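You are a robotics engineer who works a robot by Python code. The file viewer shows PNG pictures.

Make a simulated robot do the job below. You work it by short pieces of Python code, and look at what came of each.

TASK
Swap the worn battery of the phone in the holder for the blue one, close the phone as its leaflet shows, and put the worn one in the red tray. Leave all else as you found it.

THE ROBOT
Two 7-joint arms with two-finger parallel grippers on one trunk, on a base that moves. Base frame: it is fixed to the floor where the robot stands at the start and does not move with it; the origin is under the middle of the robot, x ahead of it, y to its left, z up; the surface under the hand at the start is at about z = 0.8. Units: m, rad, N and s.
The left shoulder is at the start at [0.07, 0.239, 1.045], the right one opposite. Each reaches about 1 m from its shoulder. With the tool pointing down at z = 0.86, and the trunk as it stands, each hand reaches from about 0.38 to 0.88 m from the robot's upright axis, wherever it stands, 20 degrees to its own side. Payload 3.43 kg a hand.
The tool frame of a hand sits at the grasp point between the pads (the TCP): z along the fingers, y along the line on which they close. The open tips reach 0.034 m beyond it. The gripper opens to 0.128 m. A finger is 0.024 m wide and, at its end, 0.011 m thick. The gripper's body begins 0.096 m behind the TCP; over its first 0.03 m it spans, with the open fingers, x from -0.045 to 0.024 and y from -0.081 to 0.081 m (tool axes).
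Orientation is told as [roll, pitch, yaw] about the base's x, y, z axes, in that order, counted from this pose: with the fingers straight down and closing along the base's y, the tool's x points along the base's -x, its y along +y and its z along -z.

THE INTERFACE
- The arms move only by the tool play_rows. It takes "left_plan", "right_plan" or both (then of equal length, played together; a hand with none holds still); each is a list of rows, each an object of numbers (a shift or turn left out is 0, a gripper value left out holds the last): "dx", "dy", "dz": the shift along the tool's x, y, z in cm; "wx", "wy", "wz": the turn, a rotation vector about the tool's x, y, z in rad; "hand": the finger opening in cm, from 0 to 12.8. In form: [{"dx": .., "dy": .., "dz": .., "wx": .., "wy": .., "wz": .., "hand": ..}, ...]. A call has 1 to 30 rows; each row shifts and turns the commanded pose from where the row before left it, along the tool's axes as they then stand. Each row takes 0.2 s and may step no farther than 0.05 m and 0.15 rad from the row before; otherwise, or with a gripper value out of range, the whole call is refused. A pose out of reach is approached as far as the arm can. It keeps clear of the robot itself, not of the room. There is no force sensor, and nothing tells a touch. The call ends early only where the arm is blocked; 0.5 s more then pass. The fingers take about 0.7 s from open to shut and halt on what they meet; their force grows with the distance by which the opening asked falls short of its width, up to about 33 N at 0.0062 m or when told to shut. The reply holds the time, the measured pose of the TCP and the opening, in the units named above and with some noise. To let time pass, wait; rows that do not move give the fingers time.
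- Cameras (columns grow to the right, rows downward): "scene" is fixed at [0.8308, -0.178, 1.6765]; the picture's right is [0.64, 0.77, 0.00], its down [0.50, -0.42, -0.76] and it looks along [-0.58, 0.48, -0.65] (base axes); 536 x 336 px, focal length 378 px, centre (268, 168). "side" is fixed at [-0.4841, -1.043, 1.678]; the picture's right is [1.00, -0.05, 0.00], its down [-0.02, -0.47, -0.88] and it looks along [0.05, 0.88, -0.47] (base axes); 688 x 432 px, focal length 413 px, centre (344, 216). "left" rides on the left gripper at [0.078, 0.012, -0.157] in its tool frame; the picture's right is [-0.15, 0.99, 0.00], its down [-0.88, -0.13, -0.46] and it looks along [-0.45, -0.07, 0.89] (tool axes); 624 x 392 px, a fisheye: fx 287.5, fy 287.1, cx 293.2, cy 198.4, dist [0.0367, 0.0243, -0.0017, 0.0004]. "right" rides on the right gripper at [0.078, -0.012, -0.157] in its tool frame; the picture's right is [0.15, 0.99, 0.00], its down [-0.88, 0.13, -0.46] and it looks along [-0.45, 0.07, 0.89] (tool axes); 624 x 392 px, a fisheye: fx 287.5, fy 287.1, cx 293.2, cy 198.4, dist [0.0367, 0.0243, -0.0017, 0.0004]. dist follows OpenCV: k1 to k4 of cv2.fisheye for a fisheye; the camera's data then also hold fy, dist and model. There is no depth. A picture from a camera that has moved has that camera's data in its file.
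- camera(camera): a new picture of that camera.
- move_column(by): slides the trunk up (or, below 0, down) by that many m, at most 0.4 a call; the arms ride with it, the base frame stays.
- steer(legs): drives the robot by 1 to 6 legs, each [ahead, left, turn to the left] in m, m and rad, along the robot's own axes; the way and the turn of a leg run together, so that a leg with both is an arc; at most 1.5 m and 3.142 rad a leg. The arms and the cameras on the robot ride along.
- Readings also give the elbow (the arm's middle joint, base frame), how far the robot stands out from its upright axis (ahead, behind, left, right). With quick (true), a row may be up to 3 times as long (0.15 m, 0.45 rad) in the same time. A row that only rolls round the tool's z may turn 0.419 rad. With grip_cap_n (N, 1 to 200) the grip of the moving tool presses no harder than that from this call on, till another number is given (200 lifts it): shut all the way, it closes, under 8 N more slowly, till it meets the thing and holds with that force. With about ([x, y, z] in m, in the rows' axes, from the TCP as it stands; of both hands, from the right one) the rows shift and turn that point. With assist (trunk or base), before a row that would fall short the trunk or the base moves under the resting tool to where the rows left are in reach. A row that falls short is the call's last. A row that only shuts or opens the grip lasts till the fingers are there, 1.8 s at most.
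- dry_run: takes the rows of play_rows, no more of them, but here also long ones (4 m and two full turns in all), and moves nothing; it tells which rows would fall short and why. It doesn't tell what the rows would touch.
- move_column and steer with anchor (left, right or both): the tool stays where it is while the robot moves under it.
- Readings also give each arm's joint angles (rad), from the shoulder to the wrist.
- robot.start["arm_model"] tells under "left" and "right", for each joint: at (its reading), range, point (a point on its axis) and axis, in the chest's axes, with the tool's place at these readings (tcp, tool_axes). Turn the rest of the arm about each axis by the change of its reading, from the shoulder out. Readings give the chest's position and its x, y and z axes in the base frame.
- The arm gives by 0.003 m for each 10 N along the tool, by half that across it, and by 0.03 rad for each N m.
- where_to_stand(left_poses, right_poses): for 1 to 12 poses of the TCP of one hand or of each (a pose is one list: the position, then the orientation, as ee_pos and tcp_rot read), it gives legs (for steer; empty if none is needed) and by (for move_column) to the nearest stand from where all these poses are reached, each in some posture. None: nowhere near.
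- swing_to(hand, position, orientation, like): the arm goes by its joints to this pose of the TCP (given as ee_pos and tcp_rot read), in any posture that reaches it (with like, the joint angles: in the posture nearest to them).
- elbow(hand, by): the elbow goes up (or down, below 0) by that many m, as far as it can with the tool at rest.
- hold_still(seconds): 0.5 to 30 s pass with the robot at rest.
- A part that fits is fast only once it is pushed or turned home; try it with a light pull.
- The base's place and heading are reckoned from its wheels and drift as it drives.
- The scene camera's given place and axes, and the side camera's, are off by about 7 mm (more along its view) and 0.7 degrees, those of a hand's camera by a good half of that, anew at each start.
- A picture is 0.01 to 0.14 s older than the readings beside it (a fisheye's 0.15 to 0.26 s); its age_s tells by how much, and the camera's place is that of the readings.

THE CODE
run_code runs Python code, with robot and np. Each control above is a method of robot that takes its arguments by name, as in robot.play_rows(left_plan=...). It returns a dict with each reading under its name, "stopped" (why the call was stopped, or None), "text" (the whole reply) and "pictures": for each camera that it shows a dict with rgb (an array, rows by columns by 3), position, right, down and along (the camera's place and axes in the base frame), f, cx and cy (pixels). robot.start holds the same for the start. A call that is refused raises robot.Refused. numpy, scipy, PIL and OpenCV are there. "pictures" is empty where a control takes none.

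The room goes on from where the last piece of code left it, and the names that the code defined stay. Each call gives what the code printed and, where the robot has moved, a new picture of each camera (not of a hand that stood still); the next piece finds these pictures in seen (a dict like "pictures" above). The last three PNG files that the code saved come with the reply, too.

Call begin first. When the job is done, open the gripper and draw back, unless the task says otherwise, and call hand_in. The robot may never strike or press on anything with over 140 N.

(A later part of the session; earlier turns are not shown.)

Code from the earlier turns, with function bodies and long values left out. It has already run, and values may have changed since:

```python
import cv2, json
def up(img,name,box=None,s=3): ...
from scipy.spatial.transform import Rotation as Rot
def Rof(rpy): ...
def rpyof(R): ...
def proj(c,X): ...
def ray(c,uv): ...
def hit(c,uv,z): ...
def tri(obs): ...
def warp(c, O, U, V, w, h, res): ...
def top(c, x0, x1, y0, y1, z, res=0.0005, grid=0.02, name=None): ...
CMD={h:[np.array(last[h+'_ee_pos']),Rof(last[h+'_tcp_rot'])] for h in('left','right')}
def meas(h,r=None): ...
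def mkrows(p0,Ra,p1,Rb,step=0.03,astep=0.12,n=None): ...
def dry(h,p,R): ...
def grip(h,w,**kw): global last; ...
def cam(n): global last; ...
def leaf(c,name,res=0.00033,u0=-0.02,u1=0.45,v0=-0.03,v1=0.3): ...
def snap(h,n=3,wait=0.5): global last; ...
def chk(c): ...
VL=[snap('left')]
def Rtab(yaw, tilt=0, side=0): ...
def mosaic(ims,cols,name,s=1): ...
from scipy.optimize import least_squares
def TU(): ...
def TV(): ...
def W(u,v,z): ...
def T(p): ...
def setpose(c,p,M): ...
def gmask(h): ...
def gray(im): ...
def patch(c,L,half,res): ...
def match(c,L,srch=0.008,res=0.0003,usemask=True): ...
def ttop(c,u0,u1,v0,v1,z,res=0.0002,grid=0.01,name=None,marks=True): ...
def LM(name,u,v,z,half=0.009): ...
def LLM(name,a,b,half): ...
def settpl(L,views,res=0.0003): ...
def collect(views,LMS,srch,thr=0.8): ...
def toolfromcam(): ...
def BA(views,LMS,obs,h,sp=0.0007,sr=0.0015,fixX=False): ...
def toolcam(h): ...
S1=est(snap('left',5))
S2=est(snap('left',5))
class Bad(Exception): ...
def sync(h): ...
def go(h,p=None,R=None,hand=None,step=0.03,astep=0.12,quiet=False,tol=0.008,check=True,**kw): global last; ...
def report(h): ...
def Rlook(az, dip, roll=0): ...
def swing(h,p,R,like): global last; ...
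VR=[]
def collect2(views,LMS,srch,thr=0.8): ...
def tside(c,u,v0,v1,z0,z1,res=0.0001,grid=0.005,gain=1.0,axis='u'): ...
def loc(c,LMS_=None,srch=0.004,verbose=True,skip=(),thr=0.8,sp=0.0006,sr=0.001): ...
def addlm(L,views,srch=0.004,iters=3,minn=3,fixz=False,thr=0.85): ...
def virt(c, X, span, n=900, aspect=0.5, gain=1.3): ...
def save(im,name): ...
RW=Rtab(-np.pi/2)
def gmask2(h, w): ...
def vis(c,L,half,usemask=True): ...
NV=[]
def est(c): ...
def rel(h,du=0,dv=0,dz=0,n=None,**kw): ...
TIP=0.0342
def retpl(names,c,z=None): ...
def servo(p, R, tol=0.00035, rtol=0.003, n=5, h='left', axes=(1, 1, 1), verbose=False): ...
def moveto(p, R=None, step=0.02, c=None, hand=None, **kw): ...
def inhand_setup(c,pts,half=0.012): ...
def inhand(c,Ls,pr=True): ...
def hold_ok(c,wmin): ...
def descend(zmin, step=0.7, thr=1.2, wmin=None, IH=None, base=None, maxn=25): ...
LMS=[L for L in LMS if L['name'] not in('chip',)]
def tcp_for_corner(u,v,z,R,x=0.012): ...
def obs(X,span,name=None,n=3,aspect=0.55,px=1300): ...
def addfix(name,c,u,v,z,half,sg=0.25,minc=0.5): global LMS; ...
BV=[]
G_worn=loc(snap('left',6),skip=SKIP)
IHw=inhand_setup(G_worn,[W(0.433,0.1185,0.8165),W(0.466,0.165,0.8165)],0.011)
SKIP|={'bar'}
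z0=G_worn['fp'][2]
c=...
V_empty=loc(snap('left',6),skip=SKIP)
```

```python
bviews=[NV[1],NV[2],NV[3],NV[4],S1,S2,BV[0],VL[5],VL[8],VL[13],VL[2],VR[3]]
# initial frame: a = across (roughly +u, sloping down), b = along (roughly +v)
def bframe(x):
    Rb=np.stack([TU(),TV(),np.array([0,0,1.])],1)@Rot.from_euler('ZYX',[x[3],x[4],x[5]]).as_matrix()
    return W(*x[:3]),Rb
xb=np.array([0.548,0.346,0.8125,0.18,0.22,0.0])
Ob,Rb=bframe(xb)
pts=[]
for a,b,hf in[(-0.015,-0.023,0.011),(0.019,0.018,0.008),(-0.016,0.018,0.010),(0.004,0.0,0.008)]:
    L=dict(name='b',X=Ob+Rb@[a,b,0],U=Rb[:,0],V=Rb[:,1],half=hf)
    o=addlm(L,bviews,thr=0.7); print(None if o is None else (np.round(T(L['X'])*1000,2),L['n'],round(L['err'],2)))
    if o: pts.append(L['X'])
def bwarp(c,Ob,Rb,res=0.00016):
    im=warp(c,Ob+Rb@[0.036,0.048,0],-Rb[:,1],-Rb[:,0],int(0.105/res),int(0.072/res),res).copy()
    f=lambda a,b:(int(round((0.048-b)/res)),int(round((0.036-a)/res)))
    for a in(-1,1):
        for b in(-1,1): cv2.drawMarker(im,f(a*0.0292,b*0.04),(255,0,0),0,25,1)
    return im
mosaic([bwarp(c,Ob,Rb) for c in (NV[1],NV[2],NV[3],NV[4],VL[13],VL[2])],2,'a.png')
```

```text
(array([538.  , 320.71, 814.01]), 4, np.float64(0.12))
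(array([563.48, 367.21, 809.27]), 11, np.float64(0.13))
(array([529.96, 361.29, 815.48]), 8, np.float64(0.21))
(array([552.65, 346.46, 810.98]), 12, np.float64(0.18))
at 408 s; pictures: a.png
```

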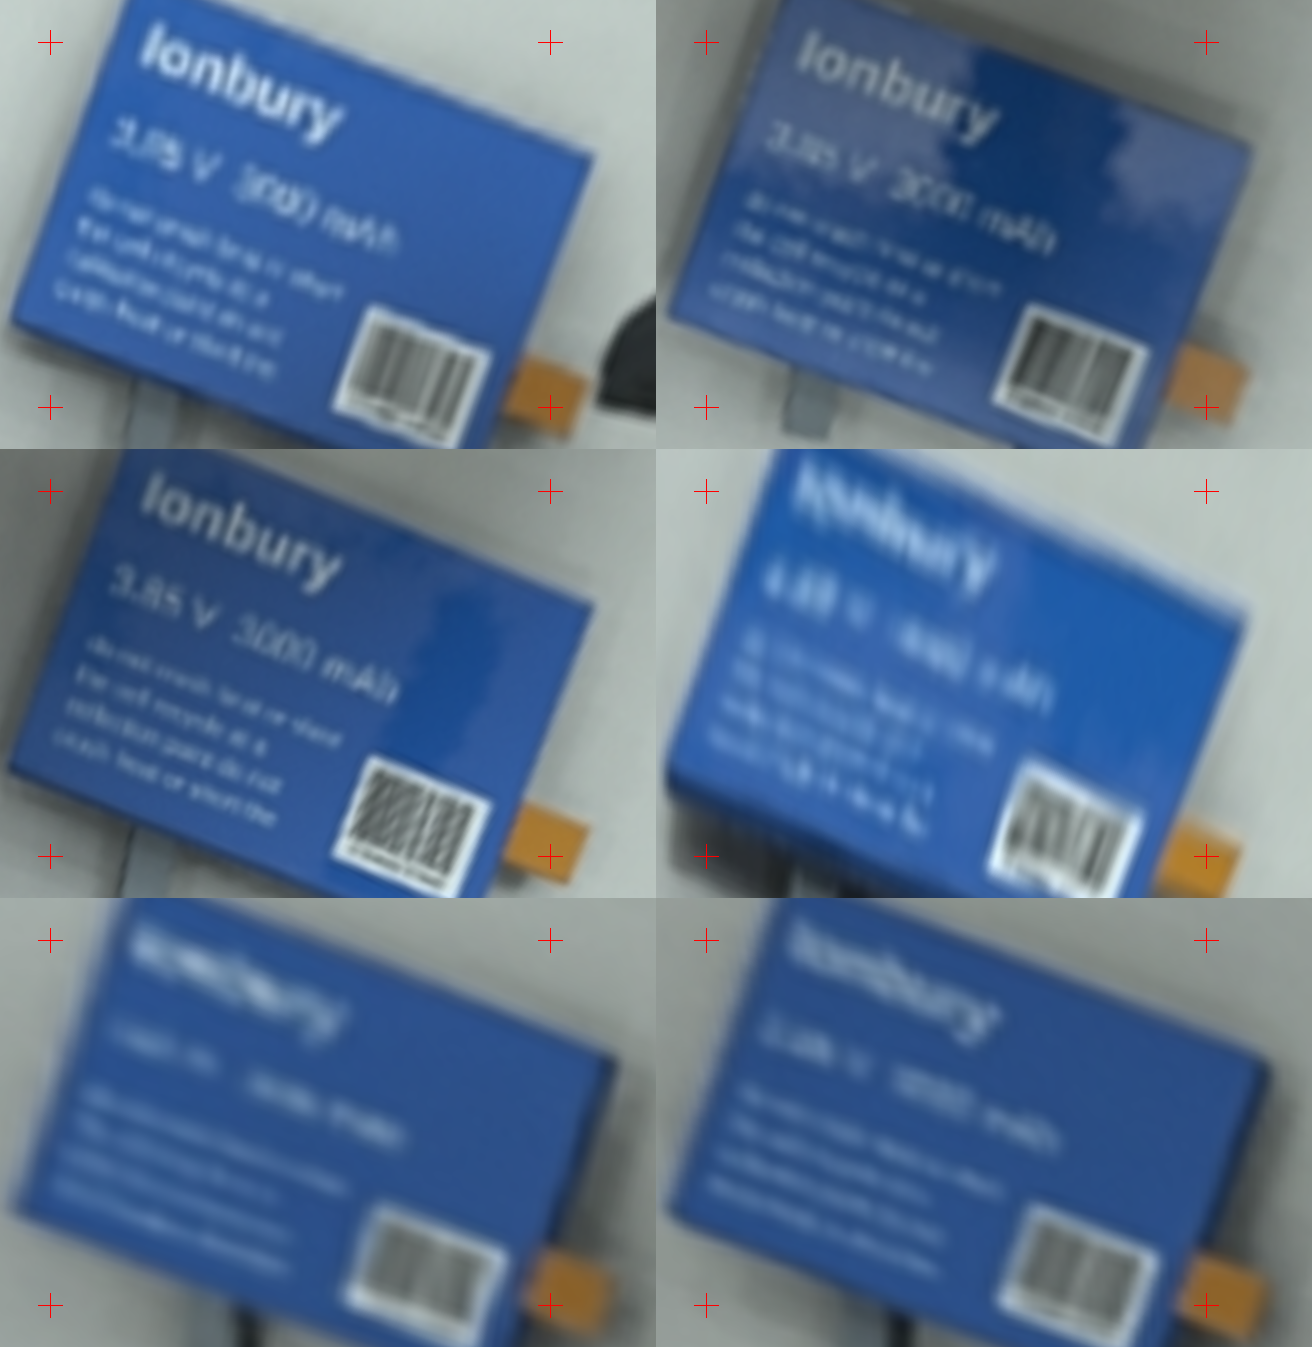

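```python
xb=np.array([0.548,0.346,0.812,-0.18,0.2,0.0]); Ob,Rb=bframe(xb)
for it in range(2):
    pts=[]
    for a,b,hf in[(-0.0155,-0.0245,0.012),(0.018,0.018,0.008),(-0.016,0.02,0.010),(0.004,-0.004,0.008),(0.004,0.024,0.008)]:
        L=dict(name='b',X=Ob+Rb@[a,b,0],U=Rb[:,0],V=Rb[:,1],half=hf)
        o=addlm(L,bviews,thr=0.7); print(None if o is None else (np.round(T(L['X'])*1000,2),L['n'],round(L['err'],2)))
        if o: pts.append(L['X'])
    pts=np.array(pts);cen=pts.mean(0);nn=np.linalg.svd(pts-cen)[2][2];nn*=np.sign(nn[2]); print('n',T(nn),(pts-cen)@nn*1000)
    Ob=Ob-nn*((Ob-cen)@nn); b=Rb[:,1]-nn*(Rb[:,1]@nn);b/=np.linalg.norm(b);Rb=np.stack([np.cross(b,nn),b,nn],1)
def blue(im):
    im=im.astype(float); return (im[...,2]-im[...,0])/(im.sum(-1)+30)
def fitrect(c,Ob,Rb,ha=0.0292,hb=0.04,sides='ABCD',skipmid=0.0,show=False):
    # edges of the blue top in its own plane; returns da, db, dyaw, width, length
    res=0.0001;rows=[];rhs=[];rec={}
    for name,ax,s in(('A',0,1),('B',0,-1),('C',1,1),('D',1,-1)):
        if name not in sides: continue
        h,hl=(ha,hb) if ax==0 else (hb,ha)
        for t in np.arange(-hl+0.005,hl-0.004,0.003):
            if ax==0 and abs(t)<skipmid: continue
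            if name=='D' and -0.017<t<-0.001: continue
            nrm=Rb[:,ax]*s;tan=Rb[:,1-ax]
            im=warp(c,Ob+nrm*(h-0.003)+tan*(t-0.001),nrm,tan,65,20,res)
            pr=blue(im).mean(0);hi=np.median(pr[:12]);lo=np.median(pr[-10:])
            if hi-lo<0.08: continue
            k=np.argmax(pr<(hi+lo)/2)
            if k==0: continue
            k=k-1+(pr[k-1]-(hi+lo)/2)/(pr[k-1]-pr[k]);e=-0.003+k*res
            rows.append([s*(ax==0),s*(ax==1),(-s*t if ax==0 else s*t),0.5*(ax==0),0.5*(ax==1)]);rhs.append(e);rec.setdefault(name,[]).append(e)
    A=np.array(rows,float);y=np.array(rhs)
    so=least_squares(lambda x:np.concatenate([(A@x-y)/0.0001,x[3:]/0.002]),np.zeros(5),loss='soft_l1',x_scale=0.001);x=so.x
    print('rect da %.2f db %.2f yaw %.1f w %.2f l %.2f'%(x[0]*1e3,x[1]*1e3,x[2]*1e3,(2*ha+x[3])*1e3,(2*hb+x[4])*1e3),{k:(len(v),round(np.median(v)*1e3,2)) for k,v in rec.items()},'rms %.2f'%(np.sqrt(np.mean((A@x-y)**2))*1e3))
    return x
for it in range(3):
    xs=[fitrect(c,Ob,Rb) for c in (NV[2],NV[3],S2,BV[0])]; x=np.median(xs,0)
    Ob=Ob+Rb@[x[0],x[1],0];Rb=Rb@Rot.from_rotvec([0,0,x[2]]).as_matrix()
print('centre',T(Ob),'axes',[np.round(T(Rb[:,i]),3) for i in range(3)])
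for a in(-1,1):
    for b in(-1,1): print(a,b,np.round(T(Ob+Rb@[a*0.0292,b*0.04,0])*1000,1),'bottom',np.round(T(Ob+Rb@[a*0.0292,b*0.04,-0.0035])*1000,1))
mosaic([bwarp(c,Ob,Rb) for c in (NV[1],NV[2],NV[3],BV[0],VL[13],VL[2])],2,'a.png')
ttop(BV[0],0.48,0.67,0.27,0.42,0.808,0.00016,0.01,'b.png');
```

```text
(array([528.92, 324.98, 815.86]), 12, np.float64(0.12))
(array([569.25, 360.6 , 807.94]), 12, np.float64(0.14))
(array([536.66, 368.68, 814.26]), 9, np.float64(0.17))
(array([552.22, 341.62, 811.35]), 10, np.float64(0.19))
(array([556.83, 369.09, 810.27]), 11, np.float64(0.18))
n [0.19042219 0.00354319 0.9816959 ] [-0.02854356  0.00276587  0.03099214  0.04451952 -0.04973396]
(array([528.99, 324.81, 815.81]), 12, np.float64(0.12))
(array([569.18, 360.62, 807.95]), 12, np.float64(0.16))
(array([536.62, 368.8 , 814.28]), 10, np.float64(0.18))
(array([552.28, 341.57, 811.35]), 10, np.float64(0.18))
(array([556.68, 369.11, 810.35]), 11, np.float64(0.18))
n [0.19009698 0.00231424 0.98176259] [-0.03152422 -0.01963854  0.01881807  0.05656055 -0.02421587]
rect da -0.82 db -1.03 yaw -3.1 w 58.70 l 79.55 {'A': (24, np.float64(-0.71)), 'B': (24, np.float64(0.95)), 'C': (17, np.float64(-1.28)), 'D': (12, np.float64(0.84))} rms 0.16
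rect da -1.61 db -0.86 yaw -3.2 w 59.17 l 79.41 {'A': (24, np.float64(-1.19)), 'B': (24, np.float64(2.0)), 'C': (17, np.float64(-1.15)), 'D': (12, np.float64(0.56))} rms 0.12
rect da -0.85 db -0.94 yaw -2.8 w 58.40 l 79.30 {'A': (24, np.float64(-0.81)), 'B': (14, np.float64(0.89)), 'C': (10, np.float64(-1.32)), 'D': (12, np.float64(0.59))} rms 0.34
rect da -1.03 db -0.98 yaw -1.8 w 58.42 l 79.39 {'A': (24, np.float64(-1.01)), 'B': (24, np.float64(1.04)), 'C': (17, np.float64(-1.26)), 'D': (12, np.float64(0.69))} rms 0.16
rect da 0.07 db -0.15 yaw -1.9 w 58.67 l 79.45 {'A': (24, np.float64(0.23)), 'B': (24, np.float64(0.05)), 'C': (17, np.float64(-0.45)), 'D': (12, np.float64(-0.12))} rms 0.17
rect da -0.86 db 0.05 yaw -2.0 w 59.16 l 79.30 {'A': (24, np.float64(-0.46)), 'B': (24, np.float64(1.25)), 'C': (17, np.float64(-0.3)), 'D': (12, np.float64(-0.4))} rms 0.10
rect da 0.04 db -0.03 yaw -0.6 w 58.40 l 79.23 {'A': (24, np.float64(0.04)), 'B': (14, np.float64(-0.03)), 'C': (10, np.float64(-0.43)), 'D': (12, np.float64(-0.35))} rms 0.31
rect da -0.15 db -0.08 yaw -1.1 w 58.29 l 79.28 {'A': (24, np.float64(-0.16)), 'B': (24, np.float64(0.1)), 'C': (17, np.float64(-0.42)), 'D': (12, np.float64(-0.29))} rms 0.17
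rect da 0.12 db -0.10 yaw -0.5 w 58.67 l 79.45 {'A': (24, np.float64(0.31)), 'B': (24, np.float64(-0.01)), 'C': (17, np.float64(-0.38)), 'D': (12, np.float64(-0.17))} rms 0.17
rect da -0.81 db 0.10 yaw -0.7 w 59.16 l 79.30 {'A': (24, np.float64(-0.41)), 'B': (24, np.float64(1.2)), 'C': (17, np.float64(-0.24)), 'D': (12, np.float64(-0.47))} rms 0.10
rect da 0.09 db 0.02 yaw 0.9 w 58.40 l 79.23 {'A': (24, np.float64(0.06)), 'B': (14, np.float64(-0.12)), 'C': (10, np.float64(-0.35)), 'D': (12, np.float64(-0.4))} rms 0.31
rect da -0.09 db -0.03 yaw 0.3 w 58.28 l 79.28 {'A': (24, np.float64(-0.14)), 'B': (24, np.float64(0.03)), 'C': (17, np.float64(-0.39)), 'D': (12, np.float64(-0.34))} rms 0.17
centre [0.54687852 0.34517882 0.81232781] axes [array([ 0.966, -0.18 , -0.187]), array([ 0.177,  0.984, -0.037]), array([0.19 , 0.002, 0.982])]
-1 -1 [511.6 311.1 819.2] bottom [510.9 311.1 815.8]
-1 1 [525.7 389.8 816.3] bottom [525.1 389.8 812.9]
1 -1 [568.  300.6 808.3] bottom [567.3 300.6 804.9]
1 1 [582.1 379.3 805.4] bottom [581.5 379.2 802. ]
at 408 s; pictures: a.png, b.png
```

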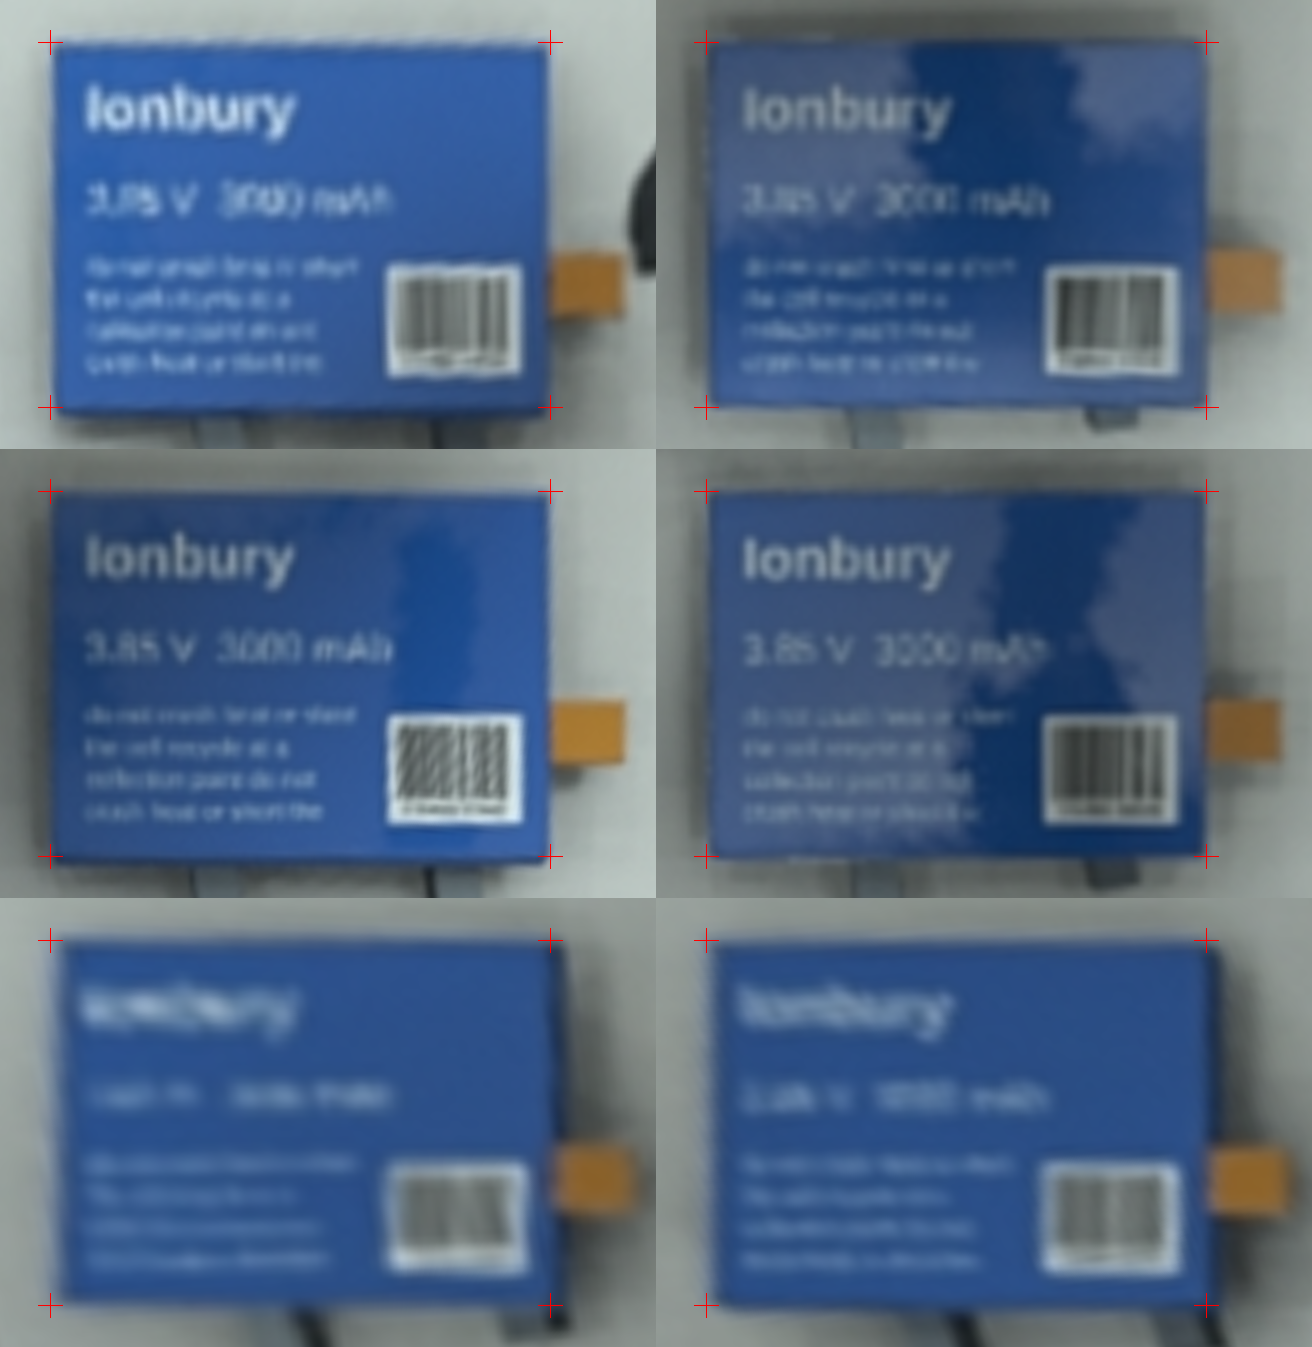

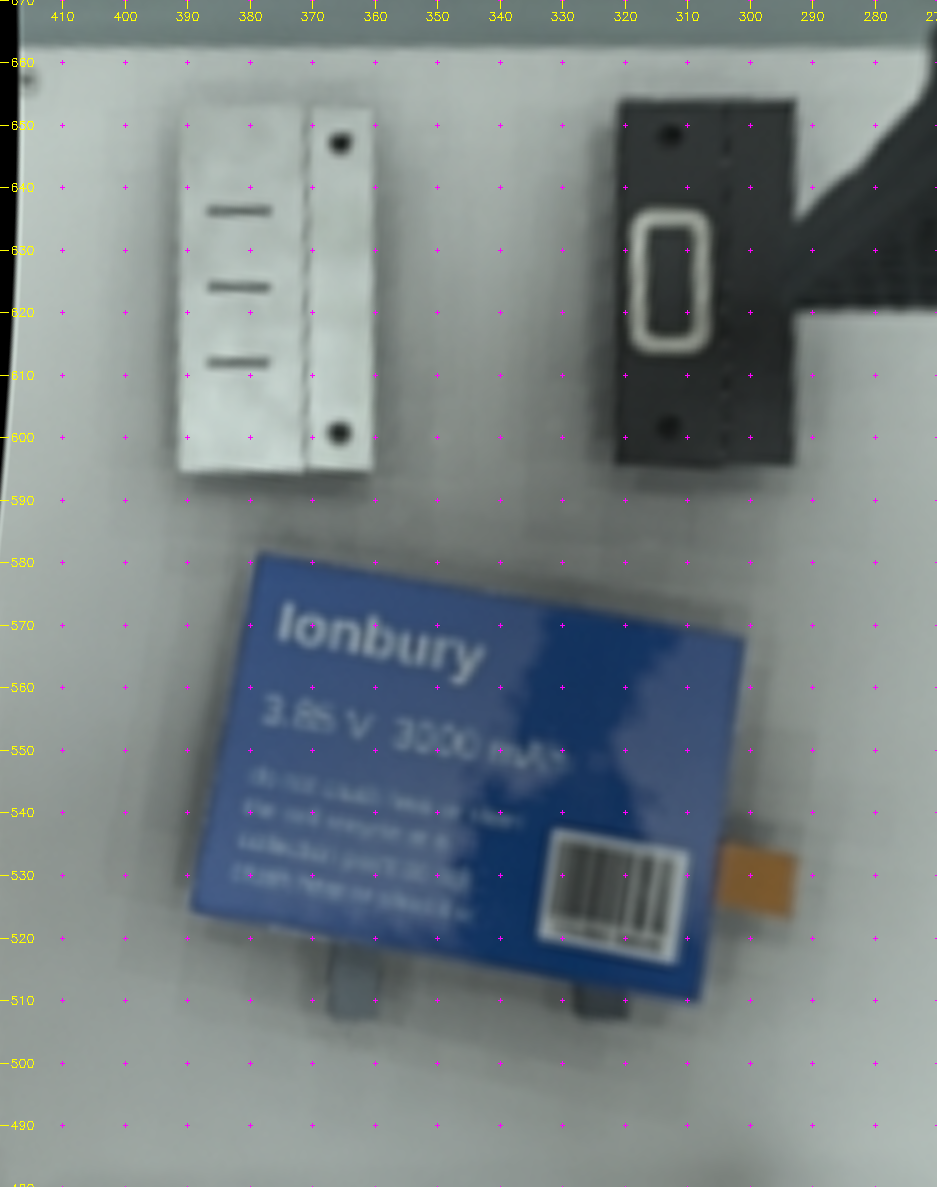

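```python
RB=np.stack([Rb[:,1],Rb[:,0],-Rb[:,2]],1); print(np.linalg.det(RB))
def pBl(d,b=-0.006): return Ob+Rb@[-0.0003,b,TIP-d]   # TCP for tips d below the top face
rel('left',dz=30)
go('left',W(0.53,0.30,0.90),RW,quiet=True)
go('left',pBl(-0.02),RB,hand=6.3,quiet=True)
c=loc(snap('left',5),skip=SKIP,thr=0.75); print(c['ob'])
BL=[]
for nm,a,b,hf in[('bq',-0.0155,-0.0245,0.0115),('bt',0.018,0.018,0.008),('bu',-0.016,0.02,0.010)]:
    L=dict(name=nm,X=Ob+Rb@[a,b,0],U=Rb[:,0],V=Rb[:,1],half=hf); L['tpl']=gray(patch(BV[0],L,hf,0.0003)); BL.append(L)
LMS+=BL
LASTC=servo(pBl(-0.006),RB,rtol=0.004,n=4,tol=0.0005); print(LASTC['ob'])
save(bwarp(LASTC,Ob,Rb,0.0001),'a.png')
```

```text
1.0000000000000002
loc n 6 med px 0.04 max 0.12 tcp [555.32 338.47 867.61] sd [0.12 0.12 0.18] -cmd [-0.51 -0.98  1.8 ] rot-cmd [1.5 2.5 2.5] w 0.0632
[('A1', array([0.  , 0.11])), ('A2', array([-0.01, -0.02])), ('qr', array([0.12, 0.04])), ('g5', array([-0.08, -0.1 ])), ('g7', array([ 0.02, -0.05])), ('A2b', array([-0.04,  0.02]))]
servo it 4 tcp [552.52 339.26 851.96] err [-0.65 -0.17 -0.11] rot [ 0.9 -1.9  0.9] n 6 w 0.0632
[('A1', array([-0.03,  0.16])), ('A2', array([ 0.04, -0.09])), ('g5', array([-0.05, -0.11])), ('A2b', array([-0.12, -0.05])), ('bq', array([0.08, 0.09])), ('bt', array([0.08, 0.05]))]
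at 418 s; pictures: scene, left, side, a.png
```

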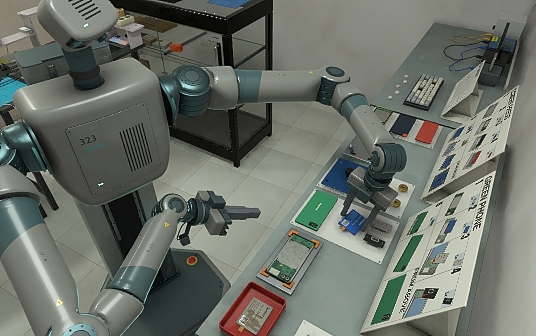

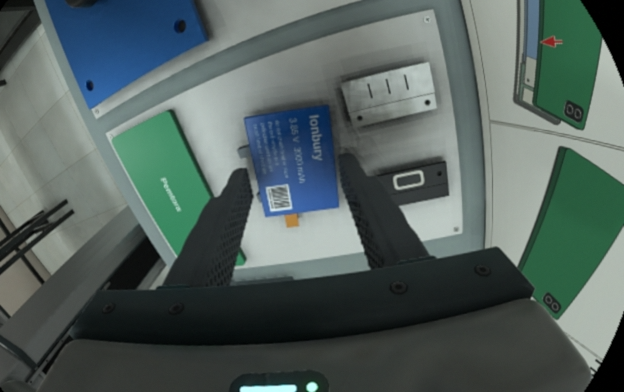

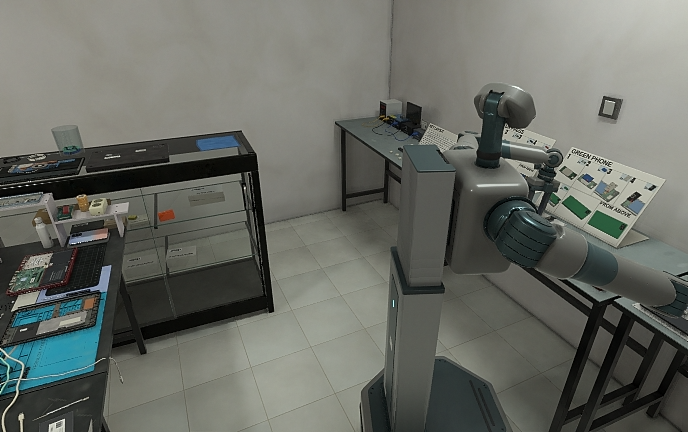

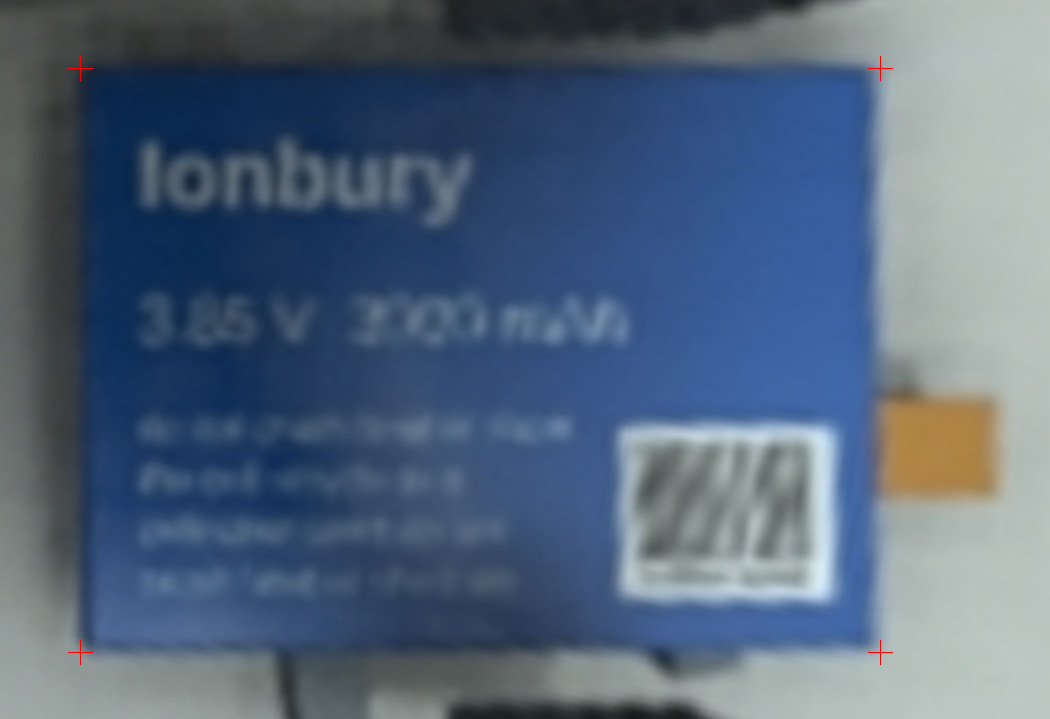

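```python
moveto(pBl(0.0003),RB,step=0.002)
LASTC=servo(pBl(0.0003),RB,rtol=0.004,n=3,tol=0.0005)
def bdepth(c): 
    q=Rb.T@(c['fp']+c['fR']@[0,0.0003,TIP]-Ob); return np.round(q*1000,2)
print(bdepth(LASTC))
LASTC=descend(pBl(0.0033)[2],step=0.5,thr=1.0)
print(bdepth(LASTC),np.round(Rot.from_matrix(RB.T@LASTC['fR']).as_rotvec()*1000,1),LASTC['ob'])
```

```text
servo it 0 tcp [551.68 339.3  846.23] err [-0.29 -0.11  0.34] rot [ 0.4 -2.1  0.9] n 5 w 0.0632
[-0.25 -6.15 -0.02]
loc n 5 med px 0.06 max 0.10 tcp [551.69 339.28 846.28] sd [0.09 0.11 0.16] -cmd [-1.52 -1.5   1.32] rot-cmd [-1.6 -1.7  3.5] w 0.0632
loc n 5 med px 0.07 max 0.11 tcp [552.02 339.31 845.89] sd [0.09 0.11 0.16] -cmd [-1.19 -1.47  1.43] rot-cmd [-1.5 -1.6  3.4] w 0.0632
loc n 5 med px 0.04 max 0.07 tcp [552.29 339.28 845.47] sd [0.09 0.1  0.16] -cmd [-0.92 -1.51  1.51] rot-cmd [-1.7 -1.5  3.6] w 0.0632
loc n 5 med px 0.07 max 0.11 tcp [551.73 338.7  844.98] sd [0.09 0.1  0.16] -cmd [-1.48 -2.09  1.52] rot-cmd [-1.6 -2.3  3.6] w 0.0632
loc n 5 med px 0.08 max 0.15 tcp [551.82 339.3  844.28] sd [0.09 0.1  0.16] -cmd [-1.39 -1.49  1.32] rot-cmd [-1.6 -2.1  3.6] w 0.0632
loc n 5 med px 0.04 max 0.10 tcp [551.28 338.71 843.99] sd [0.09 0.1  0.16] -cmd [-1.93 -2.08  1.53] rot-cmd [-1.5 -1.2  3.4] w 0.0632
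loc n 5 med px 0.04 max 0.08 tcp [551.49 338.78 843.72] sd [0.09 0.1  0.16] -cmd [-1.72 -2.01  1.76] rot-cmd [-1.4 -1.3  3.5] w 0.0629
loc n 5 med px 0.04 max 0.07 tcp [551.51 338.73 843.57] sd [0.09 0.1  0.16] -cmd [-1.7  -2.06  2.11] rot-cmd [-1.4 -3.5  4. ] w 0.0628
loc n 5 med px 0.03 max 0.09 tcp [551.53 338.72 843.56] sd [0.09 0.1  0.16] -cmd [-1.68 -2.07  2.61] rot-cmd [-1.3 -3.6  3.9] w 0.0628
contact 1.17
[ 0.26 -6.63 -2.66] [-3.9  1.1 -1.5] [('A1', array([-0.07,  0.06])), ('g5', array([-0.05, -0.01])), ('A2b', array([ 0.  , -0.09])), ('bq', array([ 0.02, -0.  ])), ('bt', array([ 0.06, -0.02]))]
at 427 s; pictures: scene, left, side
```

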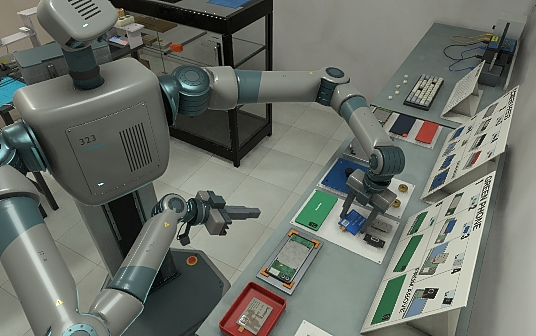

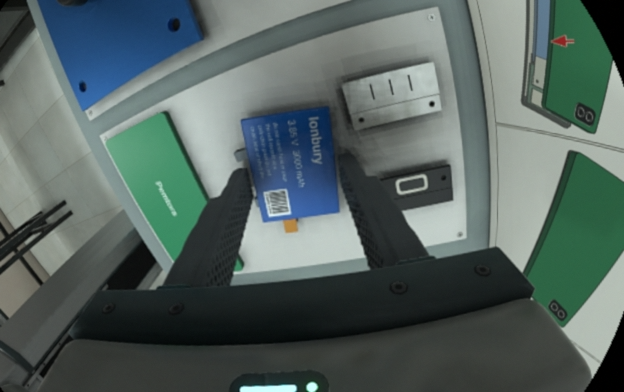

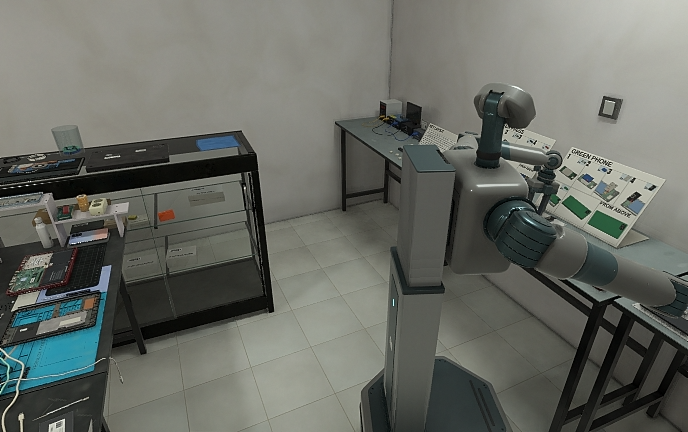

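```python
rel('left',dz=1.0)
grip('left',0,grip_cap_n=15)
SKIP|={'qr','bq','bt','bu'}
G_blue=loc(snap('left',5),skip=SKIP); print(bdepth(G_blue))
fitrect(G_blue,Ob,Rb,skipmid=0.022)
IHb=inhand_setup(G_blue,[Ob+Rb@[-0.0155,-0.0245,0],Ob+Rb@[0.018,0.018,0]],0.010)
for dz in(1,2,4,8):
    rel('left',dz=dz,step=0.003); c=loc(snap('left',2),skip=SKIP); inhand(c,IHb); hold_ok(c,0.055)
save(bwarp(G_blue,Ob,Rb,0.0001),'a.png')
```

```text
left uvz [552.4 338.7 844. ] err mm [-0.9 -2.1  2. ] rot err [-1. -3.  3.] grip 0.0583 q [ 1.15  1.24 -1.28  1.73  1.56 -1.62 -0.96] t 428.1
loc n 3 med px 0.04 max 0.15 tcp [551.38 338.93 843.52] sd [0.16 0.14 0.24] -cmd [-1.82 -1.86  1.56] rot-cmd [-1.5 -1.7  3.8] w 0.0583
[ 0.03 -6.47 -2.74]
rect da -0.05 db 0.34 yaw -0.7 w 58.35 l 79.03 {'A': (10, np.float64(-0.06)), 'B': (10, np.float64(0.03)), 'C': (17, np.float64(-0.18)), 'D': (12, np.float64(-0.83))} rms 0.13
loc n 3 med px 0.02 max 0.04 tcp [552.47 338.57 845.25] sd [0.15 0.14 0.23] -cmd [-0.74 -2.21  2.3 ] rot-cmd [-2.3 -1.1  3. ] w 0.0583
   inhand px [(array([0., 0.]), 1.0), (array([ 0.01, -0.  ]), 1.0)]
loc n 3 med px 0.09 max 0.16 tcp [552.35 339.4  846.69] sd [0.18 0.16 0.26] -cmd [-0.86 -1.39  1.73] rot-cmd [-1.4 -0.9  2.9] w 0.0583
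   inhand px [(array([-0.01, -0.  ]), 1.0), (array([0.02, 0.  ]), 1.0)]
loc n 3 med px 0.04 max 0.12 tcp [552.62 338.12 851.15] sd [0.16 0.15 0.25] -cmd [-0.59 -2.67  2.19] rot-cmd [-1.8 -0.1  3.3] w 0.0583
   inhand px [(array([-0., -0.]), 1.0), (array([0., 0.]), 1.0)]
loc n 4 med px 0.05 max 0.08 tcp [551.79 338.91 859.36] sd [0.13 0.13 0.23] -cmd [-1.41 -1.88  2.4 ] rot-cmd [-2.2 -1.3  3. ] w 0.0583
   inhand px [(array([-0.01, -0.  ]), 1.0), (array([ 0.02, -0.  ]), 1.0)]
at 434 s; pictures: scene, left, side, a.png
```

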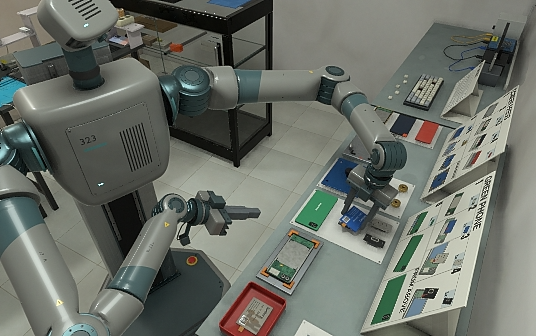

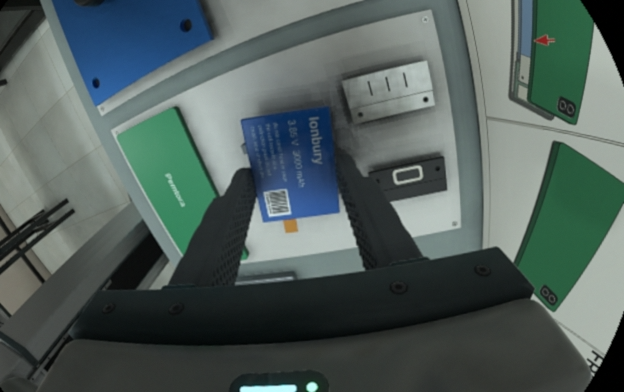

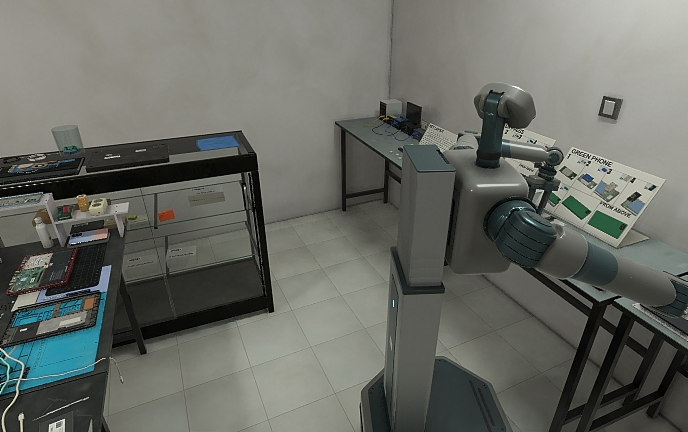

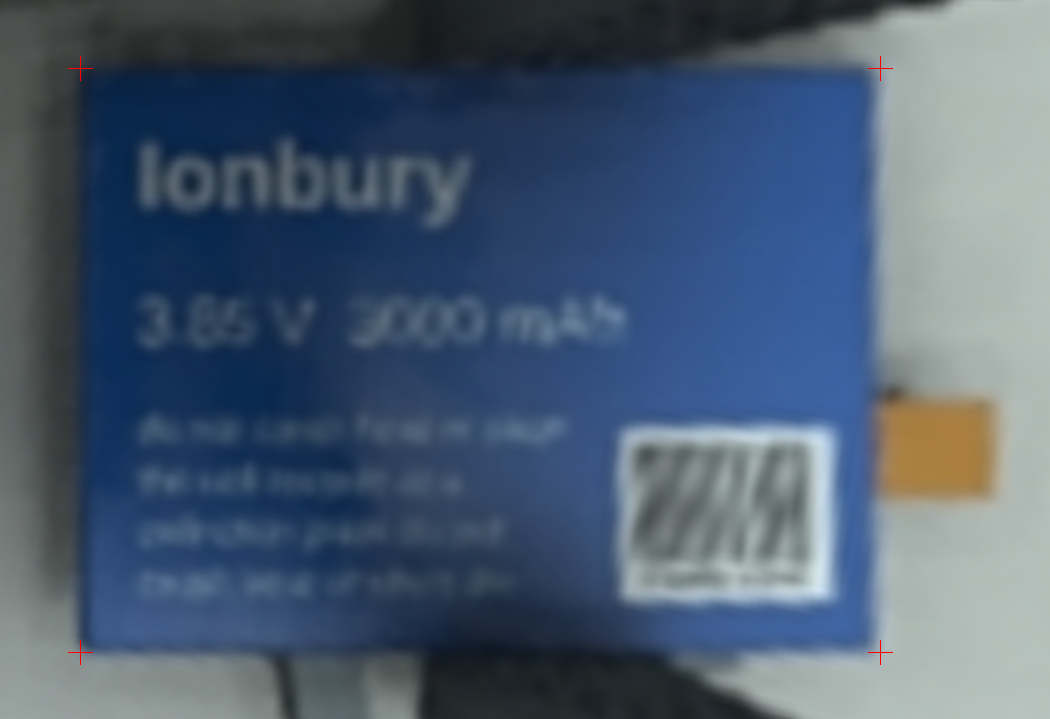

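```python
addfix('pgA',G_worn,0.4258,0.197,0.8150,0.006,minc=0.8); addfix('pgB',G_worn,0.4715,0.197,0.8150,0.006,minc=0.8)
addfix('chipe',G_worn,0.4455,0.073,0.8165,0.005,minc=0.6)
# battery frame in the tool frame
Bt=G_blue['fR'].T@(Ob-G_blue['fp']); BR=G_blue['fR'].T@Rb
RT=np.stack([TU(),TV(),np.array([0,0,1.])],1)
R_ins=Rot.from_rotvec([0,0,0.0005]).as_matrix()@RT@BR.T; p_ins=W(0.44858,0.14300,0.8165)-R_ins@Bt
print(np.round(T(p_ins)*1000,2),np.round(Rot.from_matrix(R_ins@RW.T).as_rotvec()*1000,1))
LASTC=c
moveto(W(0.545,0.32,0.872),R_ins,step=0.008,astep=0.04)
c=loc(snap('left',2),skip=SKIP); inhand(c,IHb); hold_ok(c,0.055); LASTC=c
moveto(W(0.50,0.22,0.868),R_ins,step=0.008)
c=loc(snap('left',2),skip=SKIP); inhand(c,IHb); hold_ok(c,0.055); LASTC=c
moveto(p_ins+[0,0,0.015],R_ins,step=0.008)
c=loc(snap('left',2),skip=SKIP); inhand(c,IHb); hold_ok(c,0.055); LASTC=c
go('right',W(0.345,0.165,0.874),Rlook(1.05,0.5),quiet=True)
moveto(p_ins+[0,0,0.005],R_ins,step=0.003)
LASTC=servo(p_ins+[0,0,0.004],R_ins,rtol=0.003,n=5,tol=0.0004); print(LASTC['ob'])
CR=loc(snap('right',5),skip={'k1','k2','k3','k4','ring','A3','slit','bar','qr'}); obs(W(0.435,0.135,0.818),0.13,'a.png');
```

```text
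[448.24 136.51 847.96] [ 1.2 -1.8  1.8]
loc n 4 med px 0.08 max 0.13 tcp [545.46 319.45 872.1 ] sd [0.22 0.15 0.28] -cmd [-0.96 -2.42  2.5 ] rot-cmd [-4.5  2.2  2.5] w 0.0583
   inhand px [(array([-0.01, -0.03]), 0.99), (array([0.06, 0.04]), 0.75)]
loc n 5 med px 0.14 max 0.26 tcp [500.58 219.97 868.26] sd [0.34 0.24 0.34] -cmd [-0.38 -2.45  2.76] rot-cmd [-2.5 -0.1  2.6] w 0.0583
   inhand px [(array([-0.01, -0.04]), 0.99), (array([0.07, 0.07]), 0.73)]
loc n 11 med px 0.10 max 0.65 tcp [448.66 136.55 861.62] sd [0.09 0.1  0.2 ] -cmd [ 0.05 -2.41  1.41] rot-cmd [-3.8  6.8  3.7] w 0.0583
   inhand px [(array([-0.01, -0.04]), 0.99), (array([0.08, 0.03]), 0.86)]
servo it 5 tcp [448.48 137.18 852.77] err [0.24 0.67 0.81] rot [-3.3 -3.2  1.4] n 10 w 0.0583
[('g2', array([ 0.04, -0.05])), ('cm', array([-0.03, -0.  ])), ('lensA', array([0.03, 0.03])), ('chipc', array([0.13, 0.08])), ('chipd', array([0.24, 0.01])), ('k1b', array([-0.02,  0.11])), ('k2b', array([-0.07,  0.14])), ('pgA', array([ 0.38, -0.11])), ('pgB', array([-0.27, -0.11])), ('chipe', array([-0.15, -0.14]))]
loc n 8 med px 0.13 max 0.38 tcp [344.45 162.32 875.14] sd [0.46 0.44 0.36] -cmd [-0.55 -2.68  1.14] rot-cmd [-1.1 -1.6  0.8] w 0.0
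at 454 s; pictures: scene, right, left, side, a.png
```

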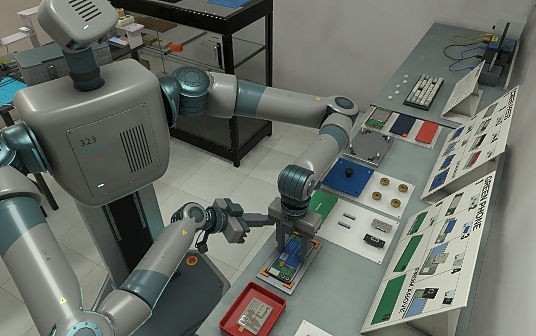

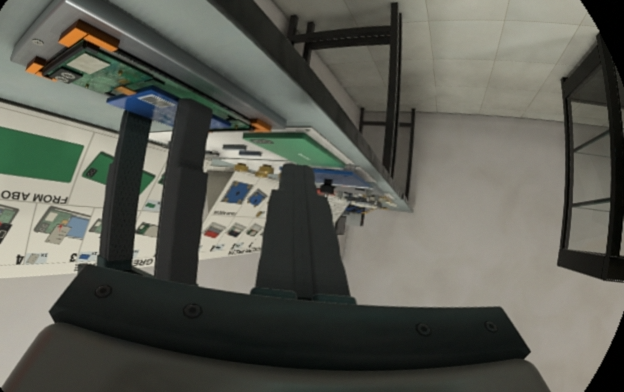

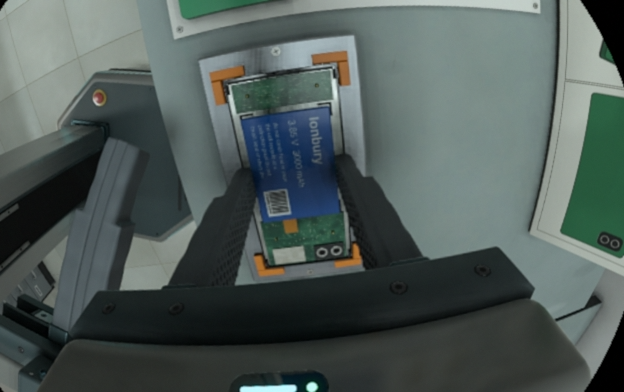

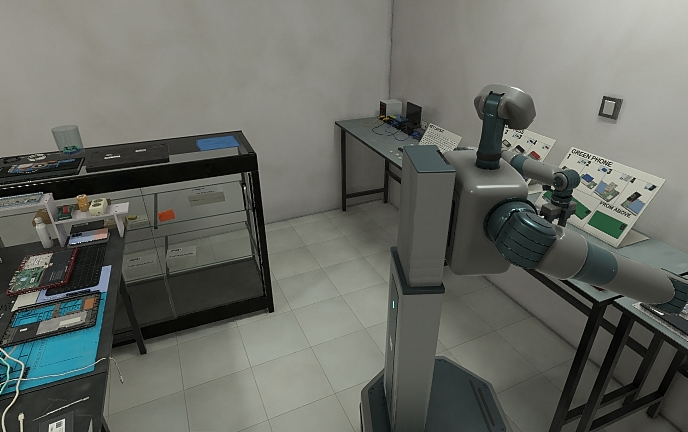

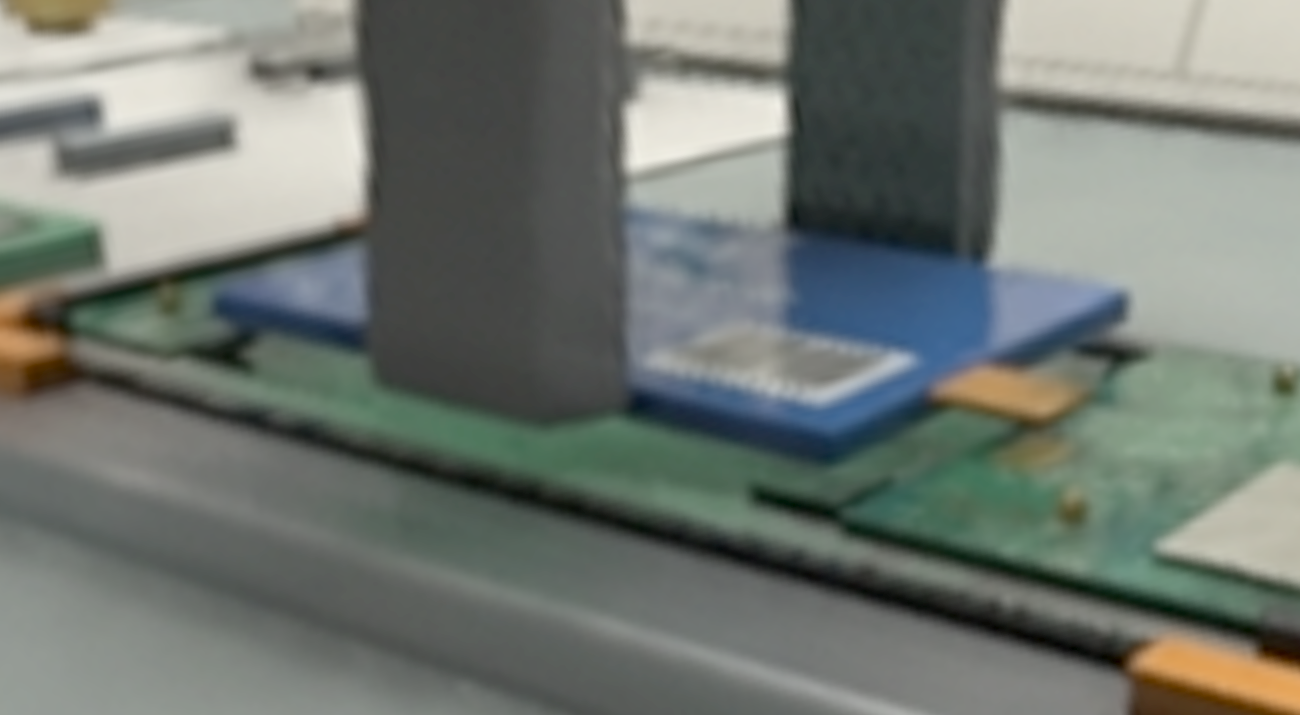

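```python
def insert(Pt,target,R,gate,tol=0.28,step=0.5,maxn=40,thr=1.3,wmin=0.055,IH=None,base=None,rtol=0.005,over=0.8):
    # Pt: part point in the tool frame; target: its seat; gate: height (mm over the seat) under which it only goes when centred
    offs=[]
    for i in range(maxn):
        c=loc(snap('left',2),skip=SKIP,verbose=False); hold_ok(c,wmin)
        X=c['fp']+c['fR']@Pt; e=T(X-target)*1000; er=Rot.from_matrix(c['fR']@R.T).as_rotvec()
        off=(c['fp'][2]-c['cmd'][0][2])*1000
        if len(offs)<5 and base is None: offs.append(off)
        b=base if base is not None else np.median(offs)
        ih=[None if o is None else list(o[0]) for o in inhand(c,IH,False)][0] if IH else None
        print(i,'err',np.round(e,2),'rot',np.round(T(er)*1000,1),'lag %.2f'%(off-b),'n',len(c['ob']),np.round(ih,2) if ih else '')
        if off-b>thr or e[2]<-over: break
        good=max(abs(e[0]),abs(e[1]))<tol
        dz=-step if (good or e[2]>gate+step+0.3 or e[2]<gate-0.9) else 0
        d=np.array([-0.6*e[0]*(abs(e[0])>0.12),-0.6*e[1]*(abs(e[1])>0.12),dz])/1000
        dR=Rot.from_rotvec(-0.5*er*(np.abs(er).max()>rtol)).as_matrix()
        p,Rc=CMD['left']; Rn=dR@Rc
        go('left',p+W(*d)+Rc@Pt-Rn@Pt,Rn,quiet=True,check=False)
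    return c
LASTC=insert(Bt,W(0.44858,0.14300,0.8165),R_ins,gate=1.6,IH=IHb)
obs(W(0.435,0.135,0.818),0.13,'a.png')
ttop(LASTC,0.405,0.492,0.075,0.215,0.8165,0.0001,0.01,'b.png');
```

```text
0 err [-0.29  0.06  4.56] rot [-3.  -3.   1.4] lag 0.00 n 10 [-0.01 -0.04]
1 err [0.05 0.02 4.21] rot [-3.1 -3.   1.4] lag 0.07 n 10 [-0.01 -0.04]
2 err [ 0.25 -0.01  2.86] rot [-2.2 -3.   1.5] lag -0.70 n 9 [-0.   -0.05]
3 err [0.33 0.   2.9 ] rot [-2.4 -3.   1.3] lag -0.08 n 10 [-0.   -0.04]
4 err [0.31 0.03 2.95] rot [-2.3 -2.9  1.5] lag 0.39 n 9 [-0.   -0.04]
5 err [-0.25 -0.31  1.88] rot [-1.2 -2.8  1.6] lag -0.20 n 10 [-0.   -0.04]
6 err [-0.02 -0.34  2.49] rot [-3.1 -3.1  1.2] lag 0.43 n 10 [-0.01 -0.04]
7 err [0.25 0.23 1.57] rot [-3.1 -2.7  1.1] lag 0.01 n 10 [-0.01 -0.05]
8 err [0.25 0.31 1.54] rot [-3.  -2.7  1.2] lag 0.48 n 10 [-0.   -0.04]
9 err [0.25 0.29 1.54] rot [-3.  -2.7  1.3] lag 0.48 n 10 [-0.   -0.04]
10 err [-0.33 -0.21  1.29] rot [-2.9 -3.8  1.6] lag 0.23 n 10 [-0.   -0.04]
11 err [-0.34 -0.24  1.29] rot [-3.  -3.8  1.5] lag 0.23 n 10 [-0.   -0.04]
12 err [-0.32  0.44  1.23] rot [-1.8 -4.6  0.8] lag 0.16 n 10 [-0.   -0.04]
13 err [-0.03  0.4   1.17] rot [-1.1 -3.4  1.3] lag 0.10 n 10 [-0.01 -0.04]
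14 err [-0.09 -0.26  0.94] rot [ 0.8 -2.9  0.4] lag -0.14 n 9 [-0.   -0.04]
15 err [-0.02 -0.29  0.75] rot [-1.1 -2.5 -0.5] lag 0.17 n 9 [-0.01 -0.04]
16 err [ 0.19 -0.26  0.6 ] rot [-1.2 -2.8  0.4] lag 0.03 n 10 [-0.01 -0.04]
17 err [ 0.21 -0.26  0.58] rot [-1.3 -3.   0.7] lag 0.51 n 10 [-0.01 -0.05]
18 err [0.02 0.09 0.13] rot [-2.6  2.5  1. ] lag 0.57 n 10 [ 0.02 -0.05]
19 err [0.02 0.07 0.08] rot [-2.6  2.8  0.9] lag 1.01 n 10 [ 0.   -0.04]
20 err [0.02 0.07 0.08] rot [-2.6  2.8  0.9] lag 1.51 n 10 [-0.   -0.04]
at 471 s; pictures: scene, left, side, a.png, b.png
```

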